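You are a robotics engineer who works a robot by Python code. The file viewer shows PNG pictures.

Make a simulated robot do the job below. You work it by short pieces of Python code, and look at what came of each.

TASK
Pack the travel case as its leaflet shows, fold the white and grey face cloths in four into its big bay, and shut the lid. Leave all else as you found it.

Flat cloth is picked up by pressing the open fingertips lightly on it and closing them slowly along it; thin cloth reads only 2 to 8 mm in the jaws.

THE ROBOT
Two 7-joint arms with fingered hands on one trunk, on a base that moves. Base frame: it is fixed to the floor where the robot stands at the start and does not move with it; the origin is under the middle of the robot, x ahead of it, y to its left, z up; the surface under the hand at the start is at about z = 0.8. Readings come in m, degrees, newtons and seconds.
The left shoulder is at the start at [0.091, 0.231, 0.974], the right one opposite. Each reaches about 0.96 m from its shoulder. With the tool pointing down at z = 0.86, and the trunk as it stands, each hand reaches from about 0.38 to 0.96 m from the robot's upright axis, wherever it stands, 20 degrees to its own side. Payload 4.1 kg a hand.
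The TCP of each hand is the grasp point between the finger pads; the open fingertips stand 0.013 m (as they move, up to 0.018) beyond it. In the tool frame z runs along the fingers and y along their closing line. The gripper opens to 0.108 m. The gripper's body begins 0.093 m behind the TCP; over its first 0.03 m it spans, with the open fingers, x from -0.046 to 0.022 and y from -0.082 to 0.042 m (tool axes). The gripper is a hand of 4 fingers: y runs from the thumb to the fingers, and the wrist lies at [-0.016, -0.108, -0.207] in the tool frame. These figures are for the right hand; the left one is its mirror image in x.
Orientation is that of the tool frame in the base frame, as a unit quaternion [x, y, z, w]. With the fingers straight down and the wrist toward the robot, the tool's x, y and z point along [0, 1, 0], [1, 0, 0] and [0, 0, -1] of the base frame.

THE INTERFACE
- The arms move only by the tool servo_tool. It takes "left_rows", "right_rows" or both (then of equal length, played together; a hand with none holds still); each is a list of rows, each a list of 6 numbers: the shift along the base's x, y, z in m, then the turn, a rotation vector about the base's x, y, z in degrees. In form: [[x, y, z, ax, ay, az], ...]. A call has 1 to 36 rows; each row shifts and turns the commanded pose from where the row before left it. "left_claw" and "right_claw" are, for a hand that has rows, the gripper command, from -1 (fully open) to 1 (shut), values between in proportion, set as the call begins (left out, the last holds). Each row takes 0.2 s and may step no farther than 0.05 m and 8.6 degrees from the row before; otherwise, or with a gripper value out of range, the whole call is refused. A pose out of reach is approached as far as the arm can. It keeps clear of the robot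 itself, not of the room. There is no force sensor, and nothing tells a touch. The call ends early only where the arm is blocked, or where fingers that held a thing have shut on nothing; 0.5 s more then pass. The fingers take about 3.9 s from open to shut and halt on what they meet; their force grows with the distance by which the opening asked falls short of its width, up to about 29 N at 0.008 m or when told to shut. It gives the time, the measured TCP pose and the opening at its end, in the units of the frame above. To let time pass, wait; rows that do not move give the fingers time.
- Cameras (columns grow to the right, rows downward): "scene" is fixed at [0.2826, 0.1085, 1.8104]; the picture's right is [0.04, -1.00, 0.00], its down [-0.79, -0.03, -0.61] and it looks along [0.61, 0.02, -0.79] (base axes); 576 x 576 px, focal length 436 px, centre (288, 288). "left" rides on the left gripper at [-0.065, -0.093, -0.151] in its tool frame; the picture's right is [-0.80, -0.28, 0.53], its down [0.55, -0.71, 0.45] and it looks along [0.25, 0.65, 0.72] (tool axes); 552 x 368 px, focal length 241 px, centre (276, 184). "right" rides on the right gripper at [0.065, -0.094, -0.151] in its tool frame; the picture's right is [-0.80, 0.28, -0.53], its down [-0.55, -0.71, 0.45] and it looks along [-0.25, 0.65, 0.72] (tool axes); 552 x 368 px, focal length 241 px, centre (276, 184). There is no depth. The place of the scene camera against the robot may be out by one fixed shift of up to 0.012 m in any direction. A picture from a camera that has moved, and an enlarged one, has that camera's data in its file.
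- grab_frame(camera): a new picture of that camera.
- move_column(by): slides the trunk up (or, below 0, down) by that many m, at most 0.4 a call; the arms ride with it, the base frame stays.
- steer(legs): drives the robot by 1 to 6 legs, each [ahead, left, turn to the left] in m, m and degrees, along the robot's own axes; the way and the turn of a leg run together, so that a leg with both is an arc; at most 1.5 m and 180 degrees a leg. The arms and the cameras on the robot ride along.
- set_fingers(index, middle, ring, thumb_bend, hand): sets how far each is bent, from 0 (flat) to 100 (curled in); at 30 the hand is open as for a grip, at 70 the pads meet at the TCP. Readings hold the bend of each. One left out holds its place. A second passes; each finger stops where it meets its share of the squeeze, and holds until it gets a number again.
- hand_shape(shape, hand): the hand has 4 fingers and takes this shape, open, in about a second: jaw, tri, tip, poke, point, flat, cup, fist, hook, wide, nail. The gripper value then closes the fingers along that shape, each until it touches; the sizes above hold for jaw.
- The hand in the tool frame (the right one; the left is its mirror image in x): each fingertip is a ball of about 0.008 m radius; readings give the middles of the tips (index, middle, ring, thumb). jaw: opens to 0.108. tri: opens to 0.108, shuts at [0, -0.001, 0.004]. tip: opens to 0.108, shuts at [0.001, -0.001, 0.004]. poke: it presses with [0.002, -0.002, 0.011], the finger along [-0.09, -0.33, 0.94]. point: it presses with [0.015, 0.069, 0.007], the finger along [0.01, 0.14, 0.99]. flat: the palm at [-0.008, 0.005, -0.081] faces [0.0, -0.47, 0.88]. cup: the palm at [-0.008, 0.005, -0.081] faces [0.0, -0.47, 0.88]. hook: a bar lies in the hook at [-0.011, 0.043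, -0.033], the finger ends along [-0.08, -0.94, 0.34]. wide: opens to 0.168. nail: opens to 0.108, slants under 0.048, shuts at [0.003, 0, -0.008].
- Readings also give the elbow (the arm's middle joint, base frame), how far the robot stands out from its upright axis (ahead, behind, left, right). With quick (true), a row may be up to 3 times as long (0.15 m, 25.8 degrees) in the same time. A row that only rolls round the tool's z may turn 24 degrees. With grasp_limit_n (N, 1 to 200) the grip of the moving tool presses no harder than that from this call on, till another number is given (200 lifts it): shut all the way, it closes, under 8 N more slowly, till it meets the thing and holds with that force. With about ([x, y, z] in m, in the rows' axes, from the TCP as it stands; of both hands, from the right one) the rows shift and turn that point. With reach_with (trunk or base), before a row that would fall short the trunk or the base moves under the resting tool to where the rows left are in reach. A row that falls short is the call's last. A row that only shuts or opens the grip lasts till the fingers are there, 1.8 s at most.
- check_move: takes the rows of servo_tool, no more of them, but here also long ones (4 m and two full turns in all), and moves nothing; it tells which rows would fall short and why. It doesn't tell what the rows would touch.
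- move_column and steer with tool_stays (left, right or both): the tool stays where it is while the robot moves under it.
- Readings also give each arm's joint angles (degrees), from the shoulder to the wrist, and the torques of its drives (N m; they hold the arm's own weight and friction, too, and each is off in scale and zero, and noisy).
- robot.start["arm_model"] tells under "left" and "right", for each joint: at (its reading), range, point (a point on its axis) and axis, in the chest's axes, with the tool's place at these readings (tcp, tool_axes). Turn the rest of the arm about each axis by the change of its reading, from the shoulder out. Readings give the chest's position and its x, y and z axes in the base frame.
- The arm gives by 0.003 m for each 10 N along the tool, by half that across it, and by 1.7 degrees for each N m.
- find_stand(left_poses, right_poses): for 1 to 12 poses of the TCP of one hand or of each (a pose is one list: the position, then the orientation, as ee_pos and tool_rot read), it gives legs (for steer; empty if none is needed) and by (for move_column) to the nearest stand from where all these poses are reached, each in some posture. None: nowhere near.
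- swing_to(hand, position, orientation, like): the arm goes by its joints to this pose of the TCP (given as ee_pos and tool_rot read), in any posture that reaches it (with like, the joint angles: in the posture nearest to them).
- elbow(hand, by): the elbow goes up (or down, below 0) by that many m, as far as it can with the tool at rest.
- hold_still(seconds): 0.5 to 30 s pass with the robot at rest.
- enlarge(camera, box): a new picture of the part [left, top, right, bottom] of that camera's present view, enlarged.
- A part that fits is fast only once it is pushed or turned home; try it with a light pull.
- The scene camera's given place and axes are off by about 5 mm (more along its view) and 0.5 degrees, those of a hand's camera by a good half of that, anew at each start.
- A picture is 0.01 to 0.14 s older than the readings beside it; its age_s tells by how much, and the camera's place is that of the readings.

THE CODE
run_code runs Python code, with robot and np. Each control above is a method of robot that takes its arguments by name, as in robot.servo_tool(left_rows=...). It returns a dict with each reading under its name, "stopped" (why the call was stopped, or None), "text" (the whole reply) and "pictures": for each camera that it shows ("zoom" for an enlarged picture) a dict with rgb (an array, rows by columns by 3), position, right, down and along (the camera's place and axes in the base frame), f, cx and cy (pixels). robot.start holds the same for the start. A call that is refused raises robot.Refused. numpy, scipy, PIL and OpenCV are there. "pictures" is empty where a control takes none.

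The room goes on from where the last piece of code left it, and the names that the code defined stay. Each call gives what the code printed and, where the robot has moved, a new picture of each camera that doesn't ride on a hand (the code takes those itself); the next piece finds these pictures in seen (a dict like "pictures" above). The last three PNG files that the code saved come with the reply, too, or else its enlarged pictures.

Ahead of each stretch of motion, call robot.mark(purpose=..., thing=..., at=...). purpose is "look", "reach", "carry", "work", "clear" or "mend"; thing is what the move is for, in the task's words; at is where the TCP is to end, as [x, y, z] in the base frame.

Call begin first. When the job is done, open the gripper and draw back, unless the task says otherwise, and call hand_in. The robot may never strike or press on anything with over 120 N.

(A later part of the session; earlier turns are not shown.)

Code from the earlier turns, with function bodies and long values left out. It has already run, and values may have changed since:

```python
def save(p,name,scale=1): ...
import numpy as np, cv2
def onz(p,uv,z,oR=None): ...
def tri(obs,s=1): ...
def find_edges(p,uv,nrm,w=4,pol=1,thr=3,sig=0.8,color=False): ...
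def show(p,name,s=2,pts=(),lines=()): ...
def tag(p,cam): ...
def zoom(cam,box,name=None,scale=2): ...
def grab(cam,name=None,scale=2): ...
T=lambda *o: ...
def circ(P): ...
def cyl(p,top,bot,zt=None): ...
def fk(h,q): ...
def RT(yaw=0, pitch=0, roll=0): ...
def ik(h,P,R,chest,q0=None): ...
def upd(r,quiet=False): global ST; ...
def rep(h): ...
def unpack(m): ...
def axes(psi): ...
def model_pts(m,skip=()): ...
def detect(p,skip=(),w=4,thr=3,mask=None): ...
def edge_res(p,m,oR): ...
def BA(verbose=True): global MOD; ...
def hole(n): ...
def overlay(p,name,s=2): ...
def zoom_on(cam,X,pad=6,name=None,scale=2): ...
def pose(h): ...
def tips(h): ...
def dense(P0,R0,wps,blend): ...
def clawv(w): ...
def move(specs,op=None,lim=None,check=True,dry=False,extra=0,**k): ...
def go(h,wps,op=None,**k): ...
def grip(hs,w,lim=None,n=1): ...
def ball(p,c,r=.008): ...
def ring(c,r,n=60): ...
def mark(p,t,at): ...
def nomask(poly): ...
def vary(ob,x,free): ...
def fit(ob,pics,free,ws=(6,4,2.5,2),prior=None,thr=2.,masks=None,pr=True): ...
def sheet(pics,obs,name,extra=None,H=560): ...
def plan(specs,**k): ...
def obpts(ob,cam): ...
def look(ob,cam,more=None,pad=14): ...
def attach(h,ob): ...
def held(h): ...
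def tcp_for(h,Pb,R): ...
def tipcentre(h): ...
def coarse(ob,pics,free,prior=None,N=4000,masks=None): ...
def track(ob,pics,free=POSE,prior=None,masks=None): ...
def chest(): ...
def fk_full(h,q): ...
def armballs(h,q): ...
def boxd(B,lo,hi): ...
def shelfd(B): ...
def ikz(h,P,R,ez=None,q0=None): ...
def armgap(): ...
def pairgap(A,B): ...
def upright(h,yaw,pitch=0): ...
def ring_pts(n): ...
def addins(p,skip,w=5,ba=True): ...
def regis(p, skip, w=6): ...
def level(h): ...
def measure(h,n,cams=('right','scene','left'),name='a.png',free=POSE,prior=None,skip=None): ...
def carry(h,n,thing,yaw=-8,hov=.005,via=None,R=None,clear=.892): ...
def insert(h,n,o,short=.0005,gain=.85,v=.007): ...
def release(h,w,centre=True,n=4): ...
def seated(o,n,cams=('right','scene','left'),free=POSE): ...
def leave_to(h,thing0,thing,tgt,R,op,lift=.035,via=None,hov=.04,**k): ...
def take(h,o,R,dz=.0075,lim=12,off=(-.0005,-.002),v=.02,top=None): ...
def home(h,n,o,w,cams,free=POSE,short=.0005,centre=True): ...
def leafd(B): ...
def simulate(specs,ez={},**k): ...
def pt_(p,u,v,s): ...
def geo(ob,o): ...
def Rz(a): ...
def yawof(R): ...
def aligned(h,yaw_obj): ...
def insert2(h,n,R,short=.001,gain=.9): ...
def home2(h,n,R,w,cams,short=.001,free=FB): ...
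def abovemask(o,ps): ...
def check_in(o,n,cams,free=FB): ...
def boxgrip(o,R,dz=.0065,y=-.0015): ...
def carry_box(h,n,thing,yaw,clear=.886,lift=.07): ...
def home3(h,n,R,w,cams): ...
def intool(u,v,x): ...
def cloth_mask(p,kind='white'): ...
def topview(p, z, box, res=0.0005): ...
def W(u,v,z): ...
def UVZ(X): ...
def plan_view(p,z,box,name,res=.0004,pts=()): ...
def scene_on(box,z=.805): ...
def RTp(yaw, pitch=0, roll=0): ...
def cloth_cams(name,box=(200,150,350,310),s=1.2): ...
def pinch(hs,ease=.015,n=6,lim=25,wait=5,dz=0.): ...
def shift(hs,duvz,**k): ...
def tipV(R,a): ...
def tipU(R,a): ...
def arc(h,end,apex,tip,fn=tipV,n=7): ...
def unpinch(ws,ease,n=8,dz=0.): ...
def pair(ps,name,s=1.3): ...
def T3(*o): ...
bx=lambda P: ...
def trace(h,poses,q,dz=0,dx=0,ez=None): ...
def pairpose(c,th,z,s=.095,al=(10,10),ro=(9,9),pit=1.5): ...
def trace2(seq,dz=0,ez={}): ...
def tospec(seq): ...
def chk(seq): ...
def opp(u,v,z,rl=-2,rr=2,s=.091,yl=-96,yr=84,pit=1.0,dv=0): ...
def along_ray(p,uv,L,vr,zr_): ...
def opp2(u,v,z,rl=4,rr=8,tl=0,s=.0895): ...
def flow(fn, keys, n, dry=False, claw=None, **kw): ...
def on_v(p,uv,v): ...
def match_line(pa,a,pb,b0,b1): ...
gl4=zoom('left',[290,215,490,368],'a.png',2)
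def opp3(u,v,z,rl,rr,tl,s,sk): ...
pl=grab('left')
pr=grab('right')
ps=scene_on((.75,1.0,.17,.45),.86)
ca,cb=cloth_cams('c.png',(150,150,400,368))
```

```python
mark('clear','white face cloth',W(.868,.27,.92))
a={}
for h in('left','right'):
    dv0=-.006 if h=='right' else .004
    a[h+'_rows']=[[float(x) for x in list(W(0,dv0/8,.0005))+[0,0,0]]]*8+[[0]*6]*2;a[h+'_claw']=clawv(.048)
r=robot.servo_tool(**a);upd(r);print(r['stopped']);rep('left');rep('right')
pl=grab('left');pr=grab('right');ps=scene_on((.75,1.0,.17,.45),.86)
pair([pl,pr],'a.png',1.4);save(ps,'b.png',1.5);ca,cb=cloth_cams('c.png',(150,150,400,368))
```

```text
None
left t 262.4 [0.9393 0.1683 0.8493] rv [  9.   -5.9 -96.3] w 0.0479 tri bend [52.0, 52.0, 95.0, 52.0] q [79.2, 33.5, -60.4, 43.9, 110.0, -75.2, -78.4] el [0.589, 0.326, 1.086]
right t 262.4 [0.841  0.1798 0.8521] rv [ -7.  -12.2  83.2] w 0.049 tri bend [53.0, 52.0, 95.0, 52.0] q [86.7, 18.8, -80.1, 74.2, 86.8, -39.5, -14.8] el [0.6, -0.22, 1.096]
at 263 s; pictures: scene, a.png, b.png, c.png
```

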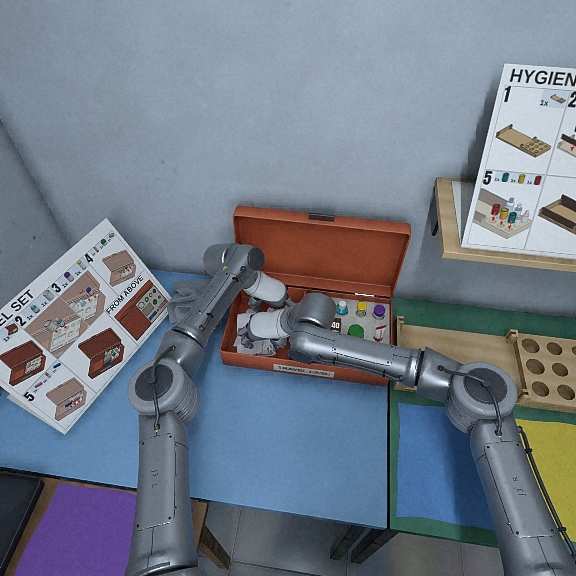

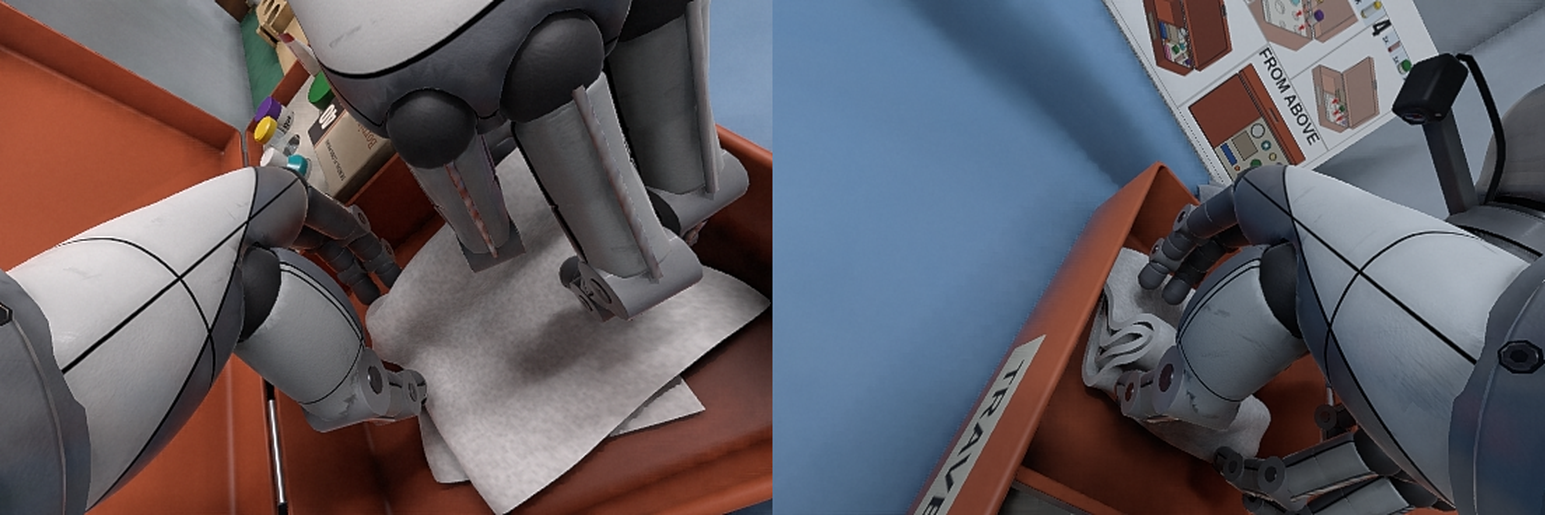

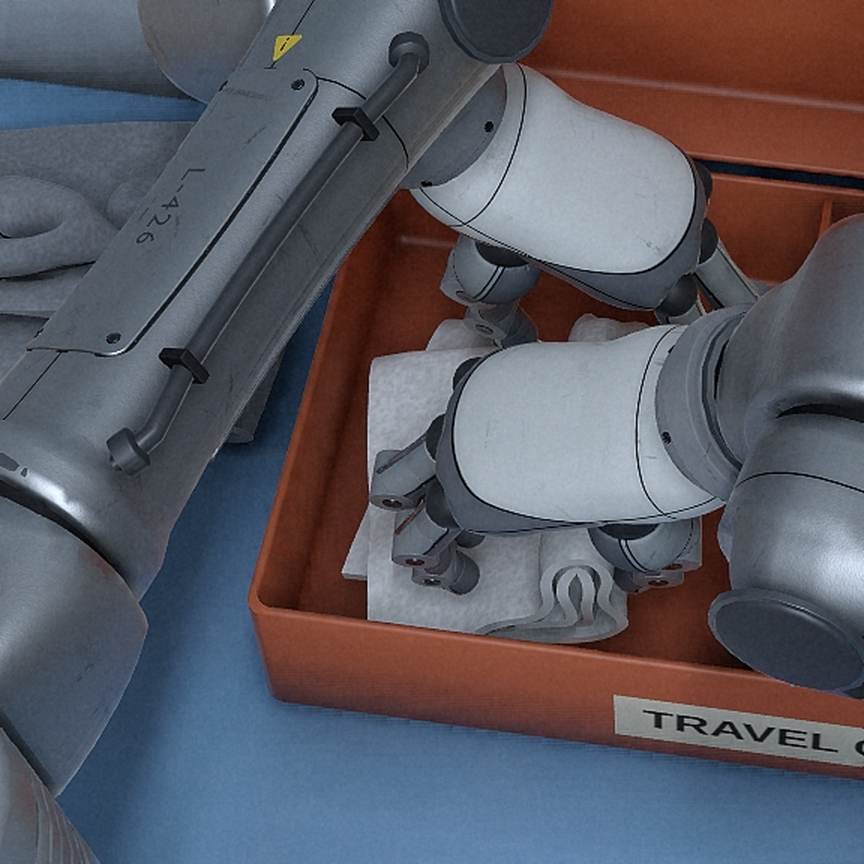

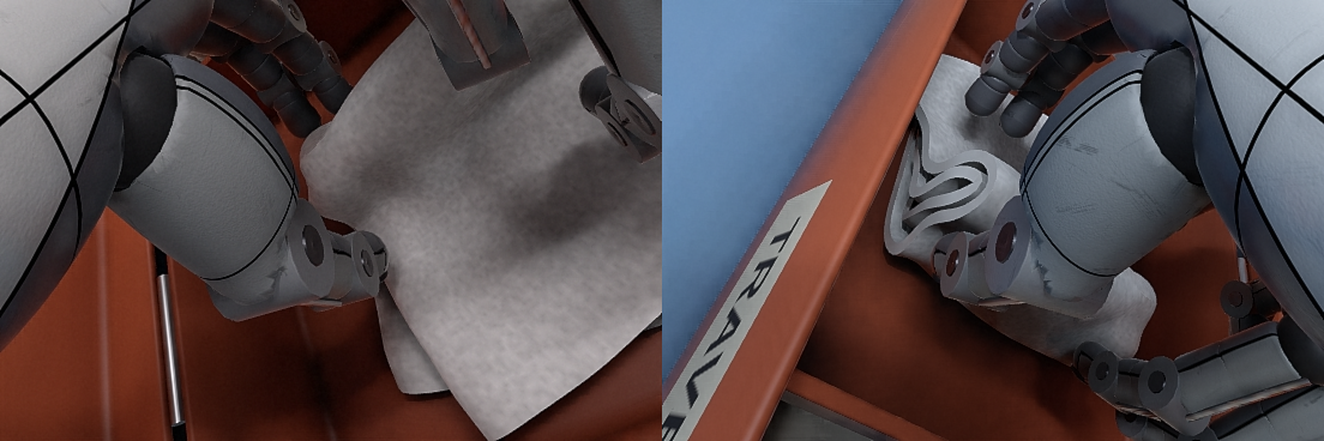

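```python
P,R=pose('left');a_=UVZ(P)
sp={'left':[(W(a_[0]-.002,a_[1]+.002,.895),tipU(RTp(-96,1,11),6)),(W(.905,.34,.96),tipU(RTp(-90,1,14),8)),(W(.885,.40,.985),tipU(RTp(-75,1,10),6))]}
simulate(sp);move(sp,v=.025)
pl=grab('left');pr=grab('right');ps=scene_on((.75,1.0,.17,.45),.86)
pair([pl,pr],'a.png',1.4);save(ps,'b.png',1.5);ca,cb=cloth_cams('c.png',(150,150,400,368))
```

```text
left n 8 ikerr 0.0 shelf 0.313 leaf 0.162 lowest 0.99 q [ 82.  56. -62.  65. 108. -72. -54.]
arms gap 0.026
left t 266.0 [0.9223 0.3066 0.9847] rv [ 13.1  -4.  -75.3] w 0.0479 tri bend [52.0, 52.0, 95.0, 52.0] q [83.5, 56.7, -63.7, 65.6, 109.7, -71.1, -54.3] el [0.531, 0.451, 1.161]
   err mm [ 0.8 -0.  -0.3]
at 266 s; pictures: scene, a.png, b.png, c.png
```

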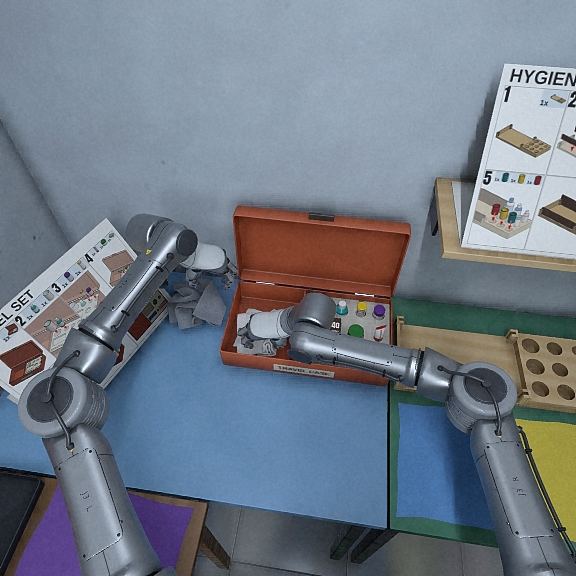

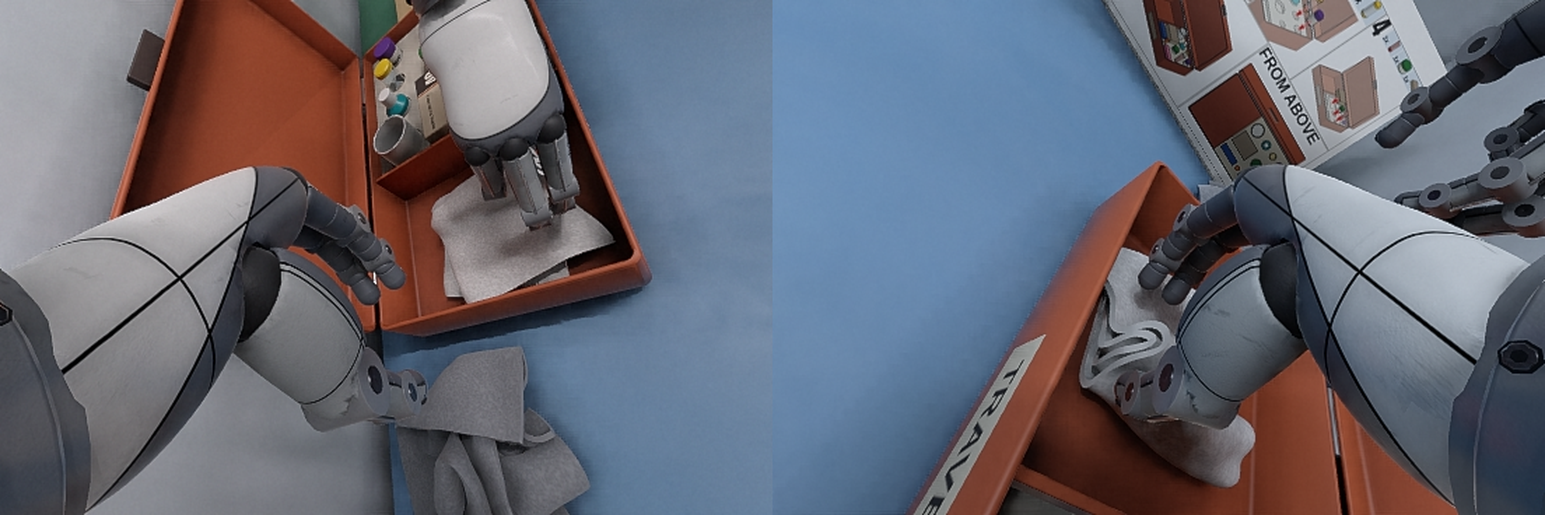

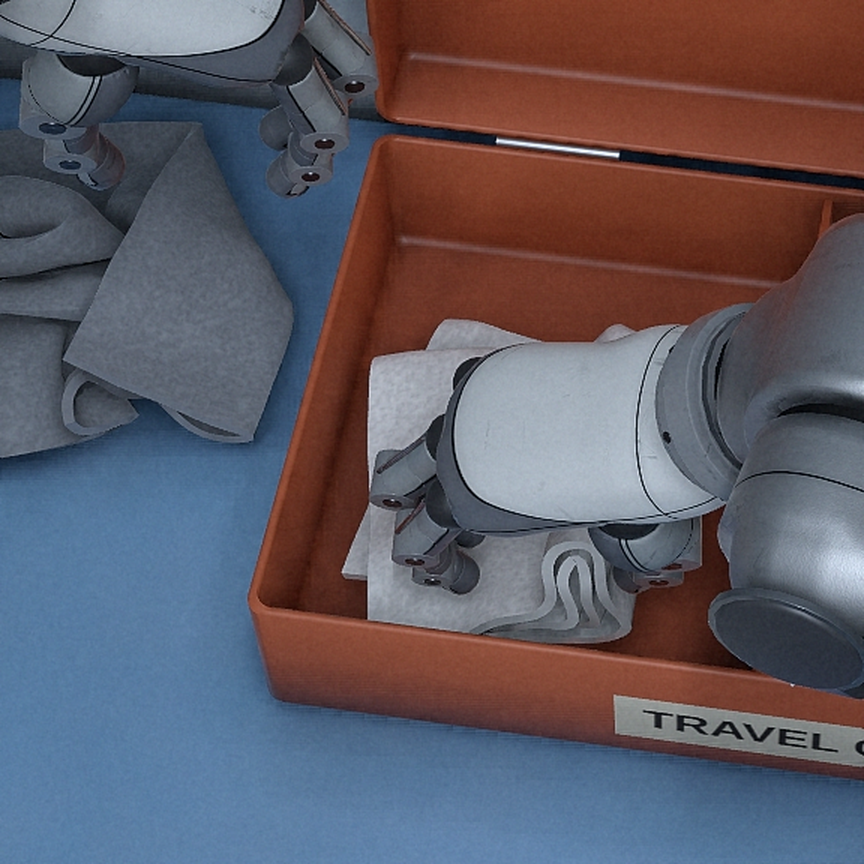

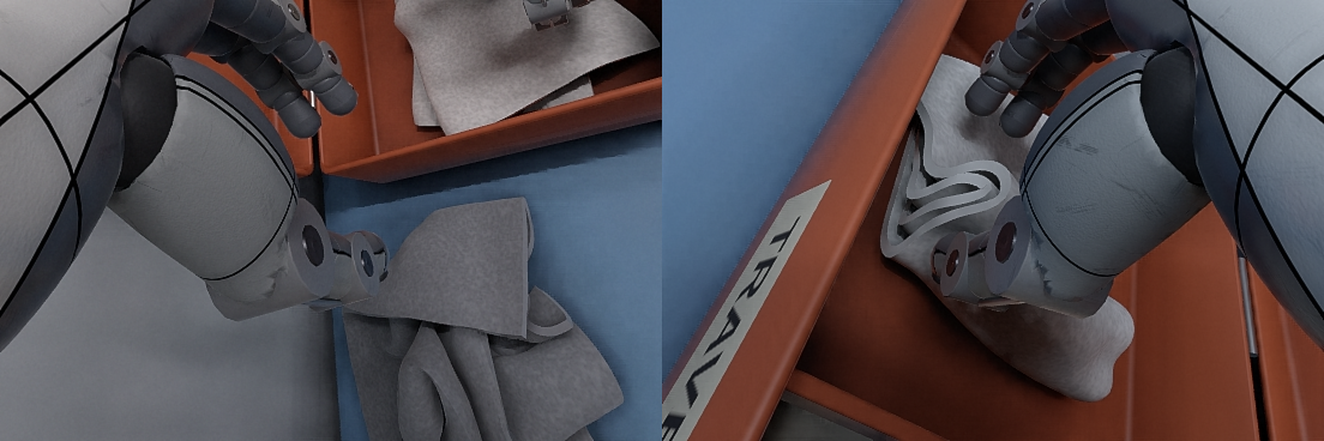

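```python
def stroke(u,v,z,tl,ro,w):
    R=tipU(RTp(84,1,-ro),tl);return {'right':(W(u,v,z)-R@np.array([0,w/2+.008,.004]),R)}
t_=tips('right');c_=UVZ((t_[0]+t_[1])/2);print(c_)
keys=[(*c_,3,12,.049),(.822,.297,.849,-12,12,.066),(.824,.29,.847,-24,12,.083),(.826,.27,.846,-28,12,.09),(.827,.245,.846,-28,12,.09),(.827,.232,.848,-28,12,.09)]
for k_ in keys:
    P,R=stroke(*k_)['right'];print(UVZ(P).round(3),'thumb',UVZ(P+R@np.array([-.005,-k_[5]/2-.008,.003])).round(3))
res=trace2([{'left':pose('left'),**stroke(*k_)} for k_ in keys[1:]])
```

```text
[0.8192 0.2971 0.8499]
[0.818 0.264 0.852] thumb [0.824 0.232 0.847]
[0.821 0.258 0.861] thumb [0.827 0.217 0.867]
[0.823 0.246 0.87 ] thumb [0.829 0.2   0.888]
[0.825 0.225 0.874] thumb [0.831 0.176 0.896]
[0.826 0.2   0.874] thumb [0.832 0.151 0.896]
[0.826 0.187 0.876] thumb [0.832 0.138 0.898]
0 L [ 83.  56. -64.  64. 110. -71. -55.] 0.0 R [ 93.  11. -82.  62.  93. -54. -21.] 0.0 gap 0.08 leaf 0.16 shelf 0.16
1 L [ 83.  56. -64.  64. 110. -71. -55.] 0.0 R [ 97.   4. -84.  50.  96. -66. -26.] 0.0 gap 0.073 leaf 0.16 shelf 0.184
2 L [ 83.  56. -64.  64. 110. -71. -55.] 0.0 R [ 98.   5. -85.  51.  96. -69. -26.] 0.0 gap 0.081 leaf 0.16 shelf 0.178
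3 L [ 83.  56. -64.  64. 110. -71. -55.] 0.0 R [ 97.  11. -86.  59.  95. -68. -23.] 0.0 gap 0.098 leaf 0.16 shelf 0.156
4 L [ 83.  56. -64.  64. 110. -71. -55.] 0.0 R [ 97.  13. -86.  62.  95. -68. -22.] 0.0 gap 0.107 leaf 0.16 shelf 0.147
at 266 s; pictures: none, as the robot has not moved
```

```python
mark('work','white face cloth: smooth the fold flat',W(.826,.187,.876))
flow(stroke,keys[:3],8,claw={'right':.09})
flow(stroke,keys[2:],8)
pl=grab('left');pr=grab('right');ps=scene_on((.75,1.0,.17,.45),.86)
pair([pl,pr],'a.png',1.4);save(ps,'b.png',1.5);zl=zoom('left',[280,100,480,240],'c.png',1.6)
```

```text
stopped None
right t 268.7 [0.8451 0.1591 0.8694] rv [-26.3   9.8  85. ] w 0.0904 tri bend [37.0, 37.0, 95.0, 36.0] q [97.3, 5.6, -83.8, 52.4, 95.5, -65.2, -24.5] el [0.582, -0.116, 1.138]
    uvz [0.8242 0.2454 0.8694] [[0.0087, 0.0525, 0.0034], [-0.0091, 0.0526, 0.0045], [-0.027, -0.0085, -0.0595], [-0.0054, -0.053, 0.0024]]
stopped None
right t 270.8 [0.8406 0.1001 0.8759] rv [-29.8  13.5  85. ] w 0.0904 tri bend [37.0, 37.0, 95.0, 36.0] q [97.8, 13.8, -87.0, 63.8, 95.5, -67.1, -21.4] el [0.593, -0.166, 1.157]
    uvz [0.8258 0.1862 0.8759] [[0.0087, 0.0525, 0.0034], [-0.0091, 0.0526, 0.0045], [-0.027, -0.0085, -0.0595], [-0.0054, -0.053, 0.0024]]
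at 271 s; pictures: scene, a.png, b.png, c.png
```

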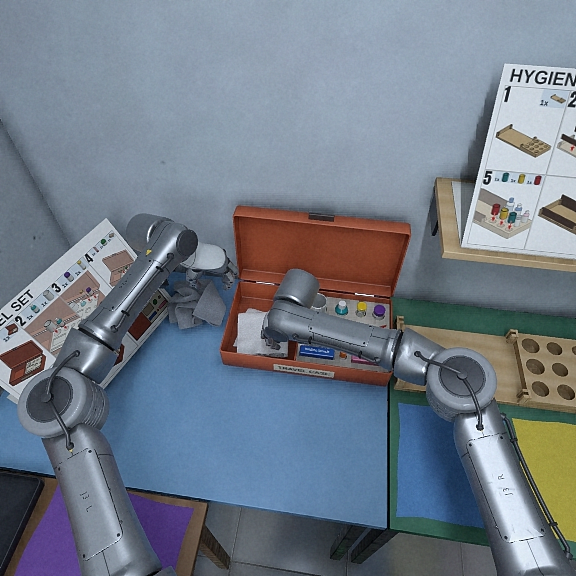

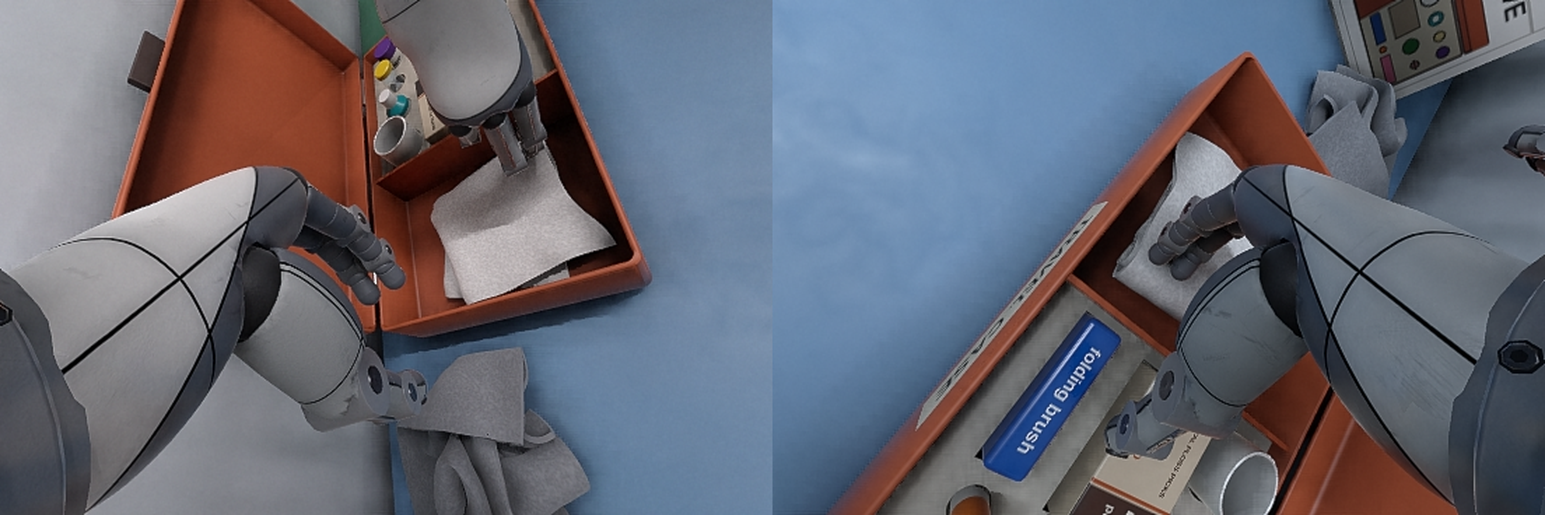

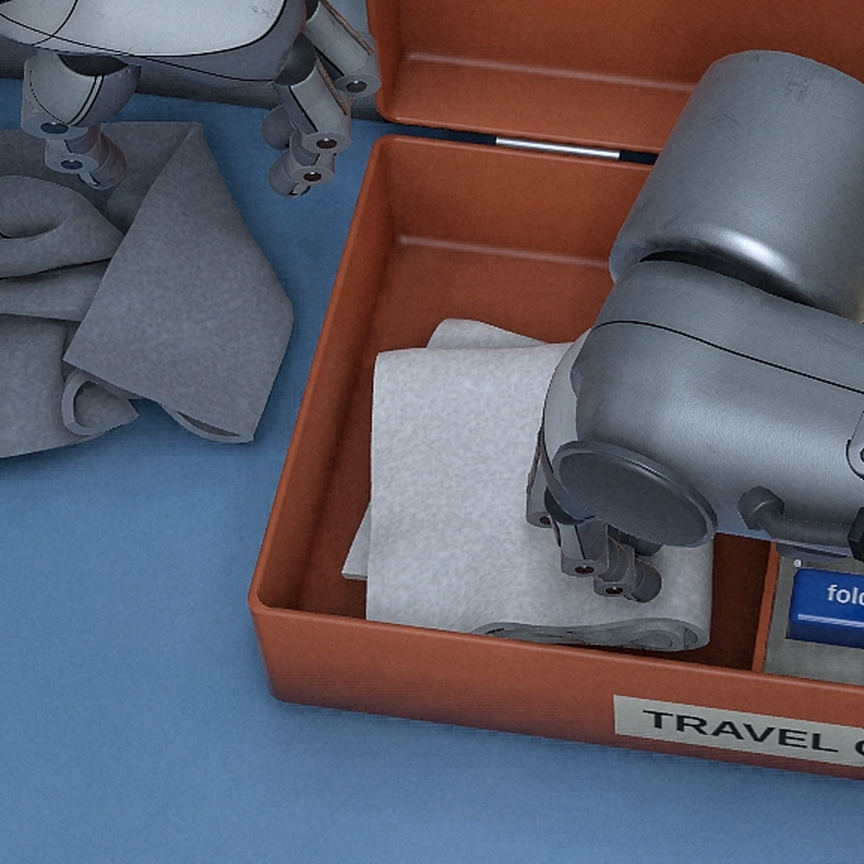

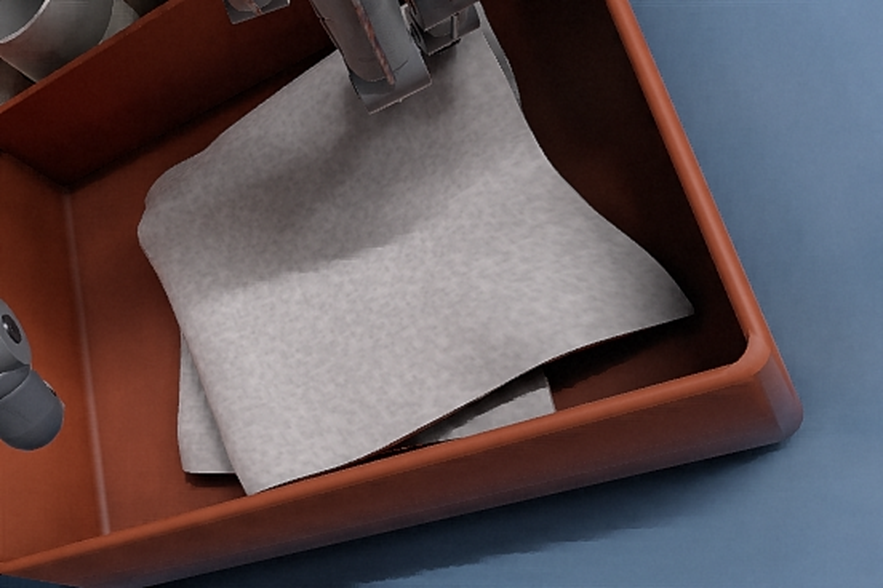

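```python
for nm,uv,z_ in[('top near',(692,312),.81),('top far',(247,494),.817),('bottom far',(183,471),.806),('centre',(150,195),.82)]:
    print(nm,UVZ(onz(zl,np.array(uv)/1.6,z_)))
for nm,uv,z_ in[('lower near',(343,577),.806),('top far',(377,353),.817),('bottom far',(445,320),.806),('fold near',(708,640),.815)]:
    print(nm,UVZ(onz(ps,np.array(uv)/1.5,z_)))
plan_view(zl,.812,(.76,1.0,.17,.39),'a.png',res=.0003)
gs=zoom('scene',[160,272,232,336],'b.png',2)
gl5=zoom('left',[270,235,440,368],'c.png',2)
```

```text
top near [0.7858 0.3307 0.81  ]
top far [0.9225 0.3485 0.817 ]
bottom far [0.9517 0.3303 0.806 ]
centre [0.9391 0.2215 0.82  ]
lower near [0.8261 0.3484 0.806 ]
top far [0.9238 0.3549 0.817 ]
bottom far [0.9513 0.3332 0.806 ]
fold near [0.8143 0.204  0.815 ]
at 271 s; pictures: a.png, b.png, c.png
```

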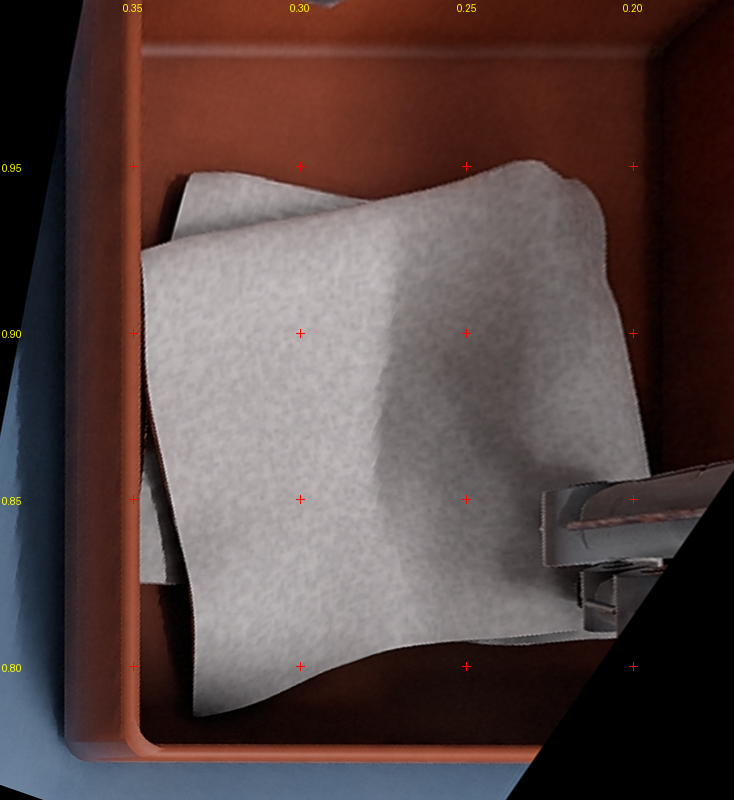

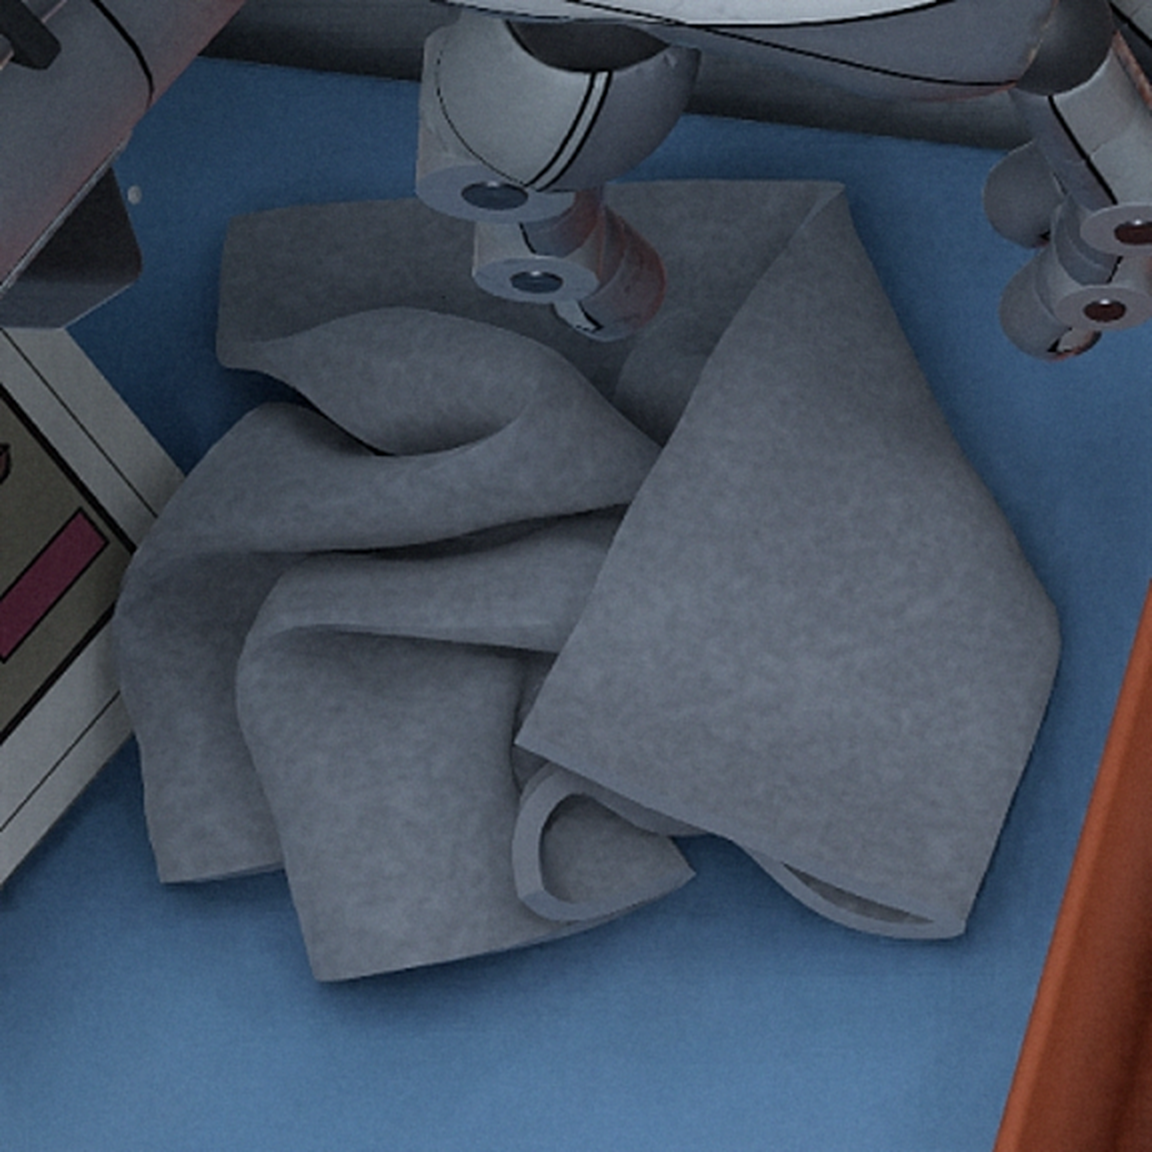

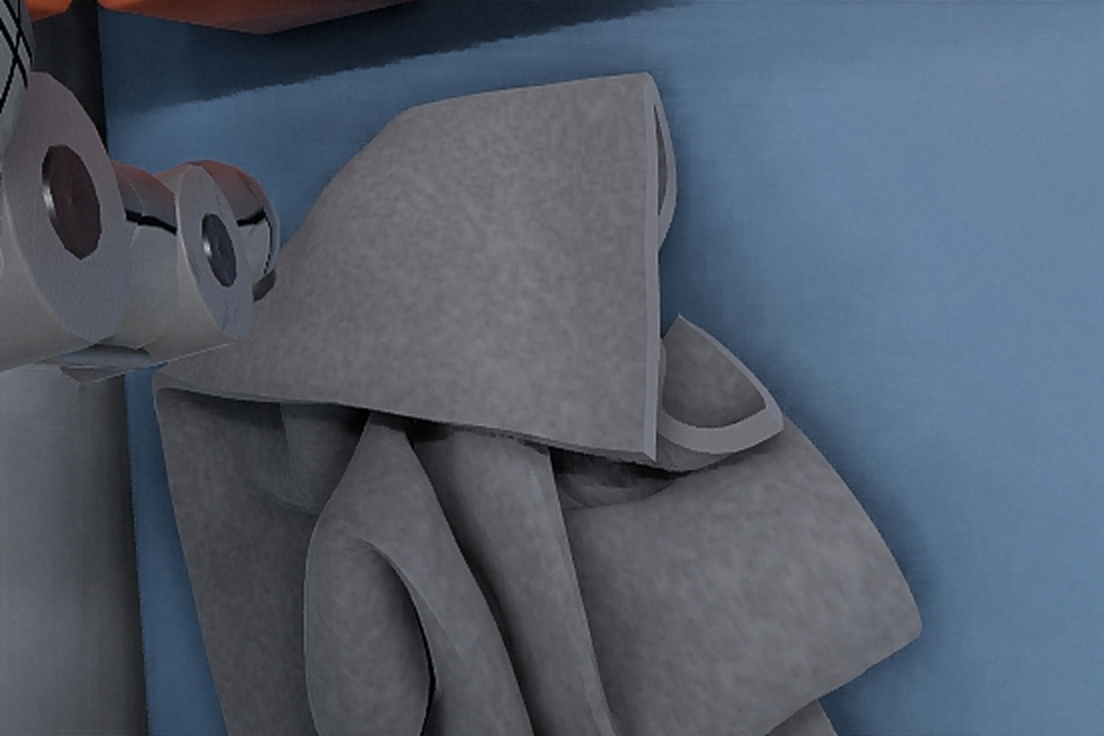

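```python
rep('left');rep('right')
for nm,s_,l5,l4 in[('A',(516,745),(655,457),(684,400)),('B',(693,873),(680,316),None),('flap near right',(965,932),(648,73),(478,56)),('flap far',(845,185),(155,380),(158,530)),('curl',(548,915),(780,430),(748,308)),('fold corner',(320,978),(920,632),(900,393)),('C',(162,882),None,(944,567))]:
    o=[(gs,s_[0]/2,s_[1]/2)]
    if l5:o.append((gl5,l5[0]/2,l5[1]/2))
    if l4:o.append((gl4,l4[0]/2,l4[1]/2))
    X=tri(o);print(nm,UVZ(X[0]).round(4),X[1])
wl=zoom('left',[295,130,400,225],'a.png',2)
ws=zoom('scene',[228,300,282,360],'b.png',2)
wr=zoom('right',[230,85,350,225],'c.png',2)
```

```text
left t 270.8 [0.922  0.306  0.9854] rv [ 13.1  -4.  -75.3] w 0.0479 tri bend [52.0, 52.0, 95.0, 52.0] q [83.5, 56.8, -63.7, 65.7, 109.6, -71.0, -54.1] el [0.531, 0.451, 1.162]
right t 270.8 [0.8406 0.1001 0.8759] rv [-29.8  13.5  85. ] w 0.0904 tri bend [37.0, 37.0, 95.0, 36.0] q [97.8, 13.8, -87.0, 63.8, 95.5, -67.1, -21.4] el [0.593, -0.166, 1.157]
A [0.8863 0.4716 0.8415] [1.0, 0.4, 1.3]
B [0.8908 0.4482 0.8   ] [0.5, 0.5]
flap near right [0.8822 0.398  0.8069] [0.8, 0.5, 1.3]
flap far [1.0293 0.4551 0.8171] [1.3, 0.3, 1.3]
curl [0.8689 0.4684 0.818 ] [4.1, 1.1, 3.1]
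fold corner [0.8567 0.5031 0.8077] [1.1, 0.8, 0.3]
C [0.8719 0.535  0.8084] [1.3, 1.3]
at 271 s; pictures: a.png, b.png, c.png
```

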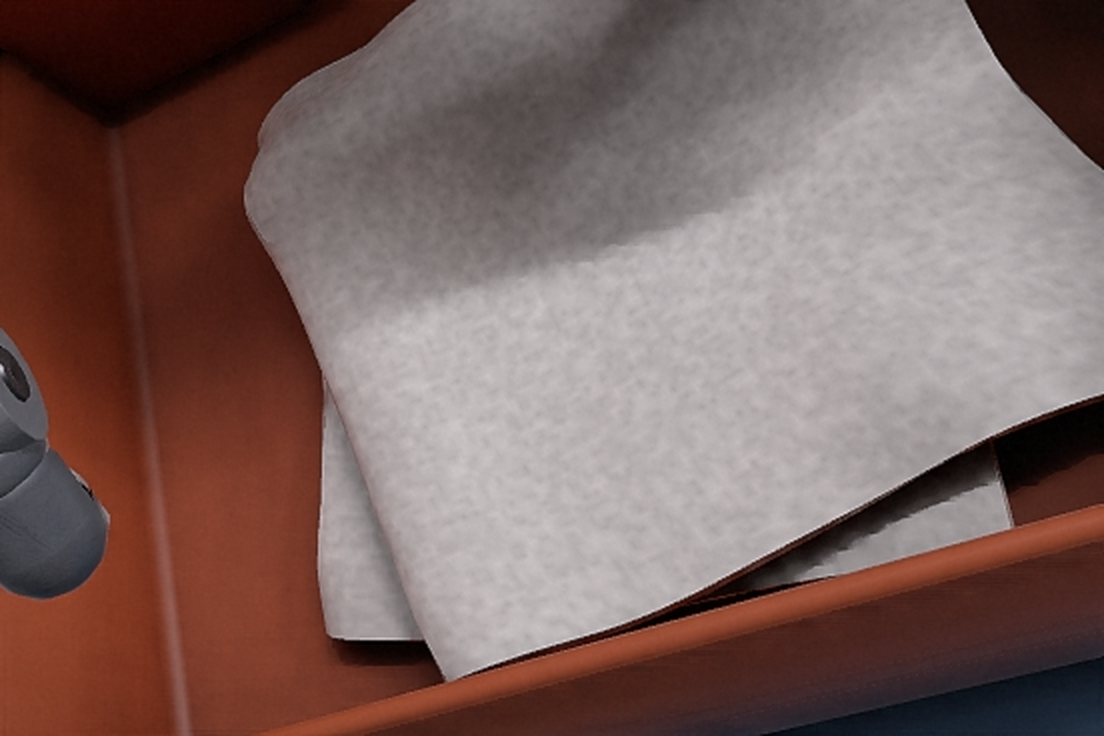

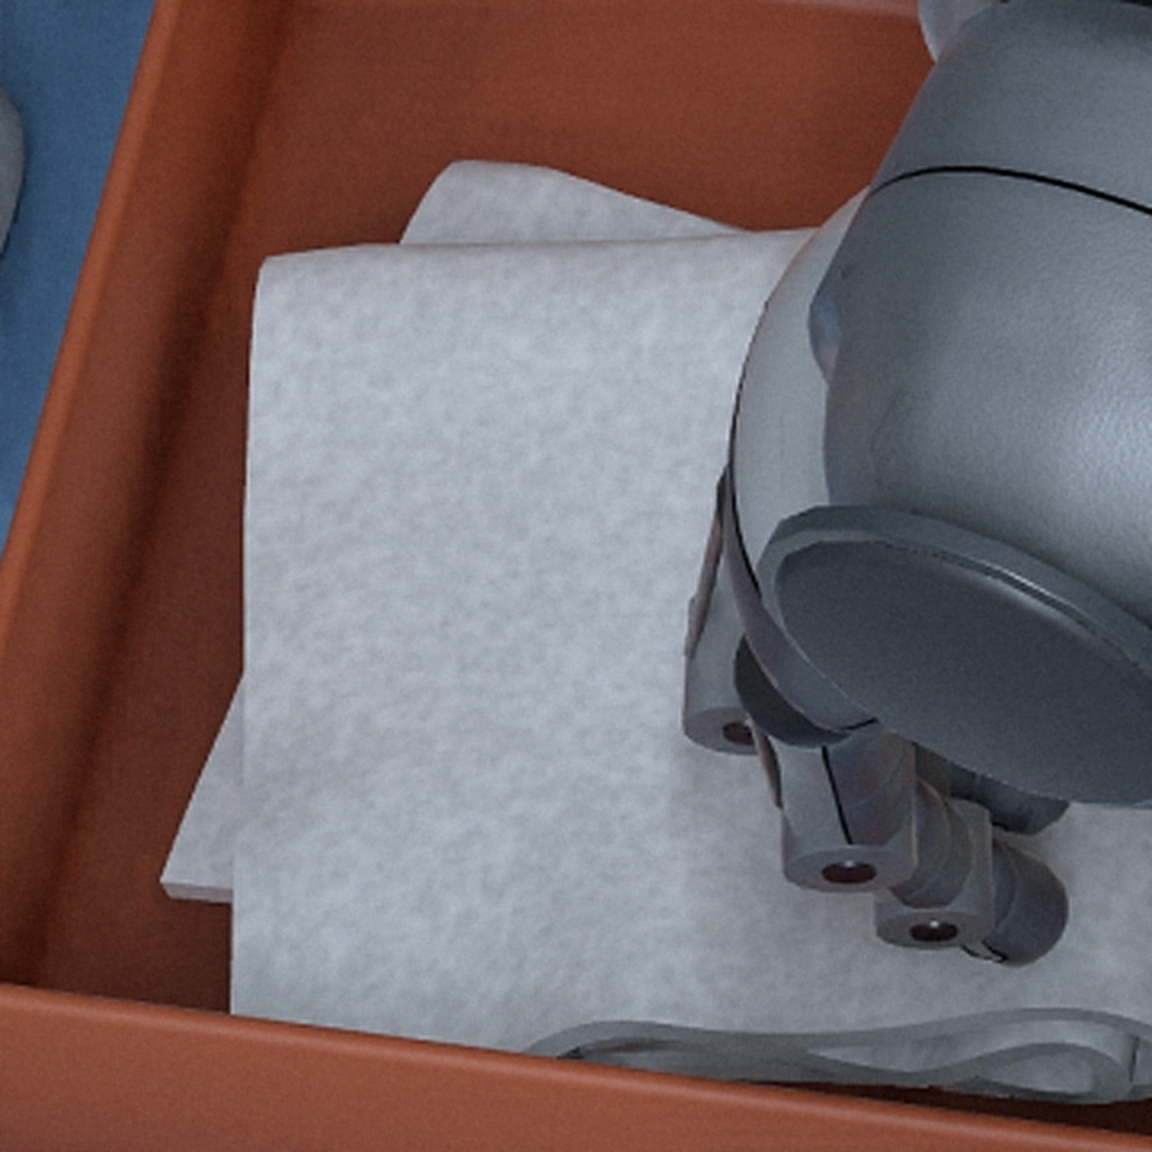

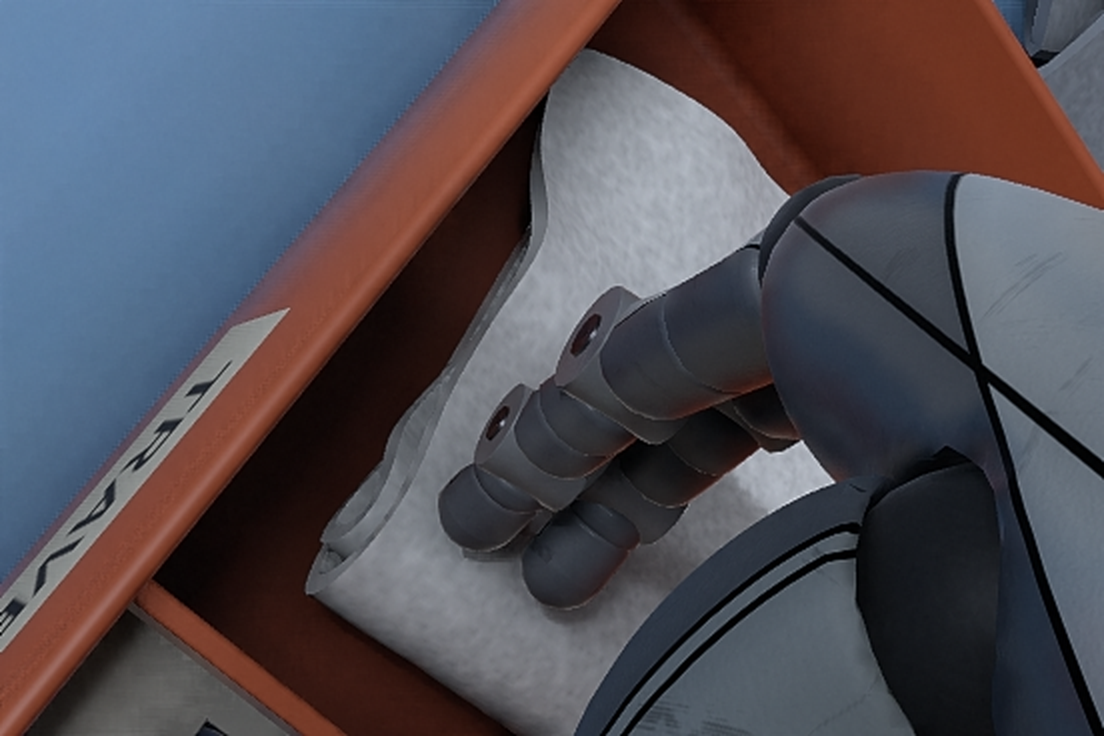

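```python
for nm,s_,l_ in[('top far',(262,260),(445,680)),('bottom far',(453,163),(330,638)),('cross',(750,232),(325,375))]:
    X=tri([(ws,s_[0]/2,s_[1]/2),(wl,l_[0]/2,l_[1]/2)]);print(nm,UVZ(X[0]).round(4),X[1])
for l_ in[(420,630),(385,510),(345,420),(280,270),(246,200)]:
    print('top edge',match_line(wl,np.array(l_)/2,ws,np.array((262,256))/2,np.array((1150,222))/2))
for l_ in[(500,665),(620,625),(750,563),(900,483),(1050,415)]:
    print('left edge',match_line(wl,np.array(l_)/2,ws,np.array((255,262))/2,np.array((230,1100))/2))
X=tri([(zl,692/1.6,312/1.6),(wr,587/2,47/2)]);print('top near',UVZ(X[0]),X[1])
```

```text
top far [0.9169 0.3522 0.8277] [0.4, 0.4]
bottom far [0.9488 0.3325 0.8102] [0.1, 0.1]
cross [0.9323 0.2854 0.8255] [0.2, 0.2]
top edge (array([0.9226, 0.3404, 0.8232]), [0.1, 0.1])
top edge (array([0.9219, 0.3187, 0.8301]), [0.0, 0.0])
top edge (array([0.9291, 0.2965, 0.826 ]), [0.0, 0.0])
top edge (array([0.9415, 0.2558, 0.8198]), [0.0, 0.0])
top edge (array([0.9507, 0.232 , 0.8135]), [0.0, 0.0])
left edge (array([0.9071, 0.3517, 0.8261]), [0.1, 0.1])
left edge (array([0.8871, 0.3486, 0.8201]), [0.1, 0.1])
left edge (array([0.8635, 0.3442, 0.819 ]), [0.0, 0.0])
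left edge (array([0.8372, 0.339 , 0.8209]), [0.1, 0.1])
left edge (array([0.8144, 0.3349, 0.8191]), [0.0, 0.0])
top near [0.7874 0.3312 0.8128] [1.8, 1.8]
at 271 s; pictures: none, as the robot has not moved
```

```python
mark('work','white face cloth: square its upper half',W(.913,.322,.83))
Rw=RTp(-20,-3,2)
P,R=pose('right');a_=UVZ(P)
sp={'right':[(W(.815,.185,.93),tipU(RTp(84,1,-12),-20)),(W(.72,.14,.985),RTp(70,5,-4)),(W(.60,.12,.985),RTp(50,10,0))],
    'left':[(W(.888,.392,.975),tipU(RTp(-62,1,6),3)),(W(.903,.345,.935),RTp(-30,0,3)),(W(.913,.322,.862),Rw)]}
simulate(sp);move(sp,op={'left':.046,'right':.04},v=.035)
pl=grab('left');ps=scene_on((.75,1.0,.17,.45),.86)
save(pl,'a.png',2);save(ps,'b.png',1.5);wl2=zoom('left',[230,170,420,320],'c.png',2)
print([UVZ(x).round(4) for x in tips('left')])
```

```text
left n 11 ikerr 0.0 shelf 0.363 leaf 0.161 lowest 0.989 q [ 78.  51. -80.  79.  73. -51.  32.]
right n 11 ikerr 0.0 shelf 0.12 leaf 0.315 lowest 1.028 q [ 84.  48. -73. 140.  49. -65.  70.]
arms gap 0.105
right t 274.1 [0.6096 0.0574 0.9851] rv [ 4.4 -9.6 49.9] w 0.0408 tri bend [55.0, 55.0, 95.0, 55.0] q [87.8, 49.0, -76.6, 140.3, 47.5, -62.5, 72.7] el [0.558, -0.404, 1.165]
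   err mm [ 0.4 -0.1  0.1]
left t 274.1 [0.9407 0.2261 0.862 ] rv [  2.8   2.8 -20. ] w 0.0456 tri bend [53.0, 53.0, 95.0, 53.0] q [80.1, 51.5, -82.3, 80.2, 73.8, -49.4, 32.8] el [0.548, 0.429, 1.121]
   err mm [-0.6 -0.1  0. ]
[array([0.9383, 0.3051, 0.8543]), array([0.9444, 0.3226, 0.8568]), array([0.9143, 0.3466, 0.9229]), array([0.8828, 0.3325, 0.8605])]
at 274 s; pictures: scene, a.png, b.png, c.png
```

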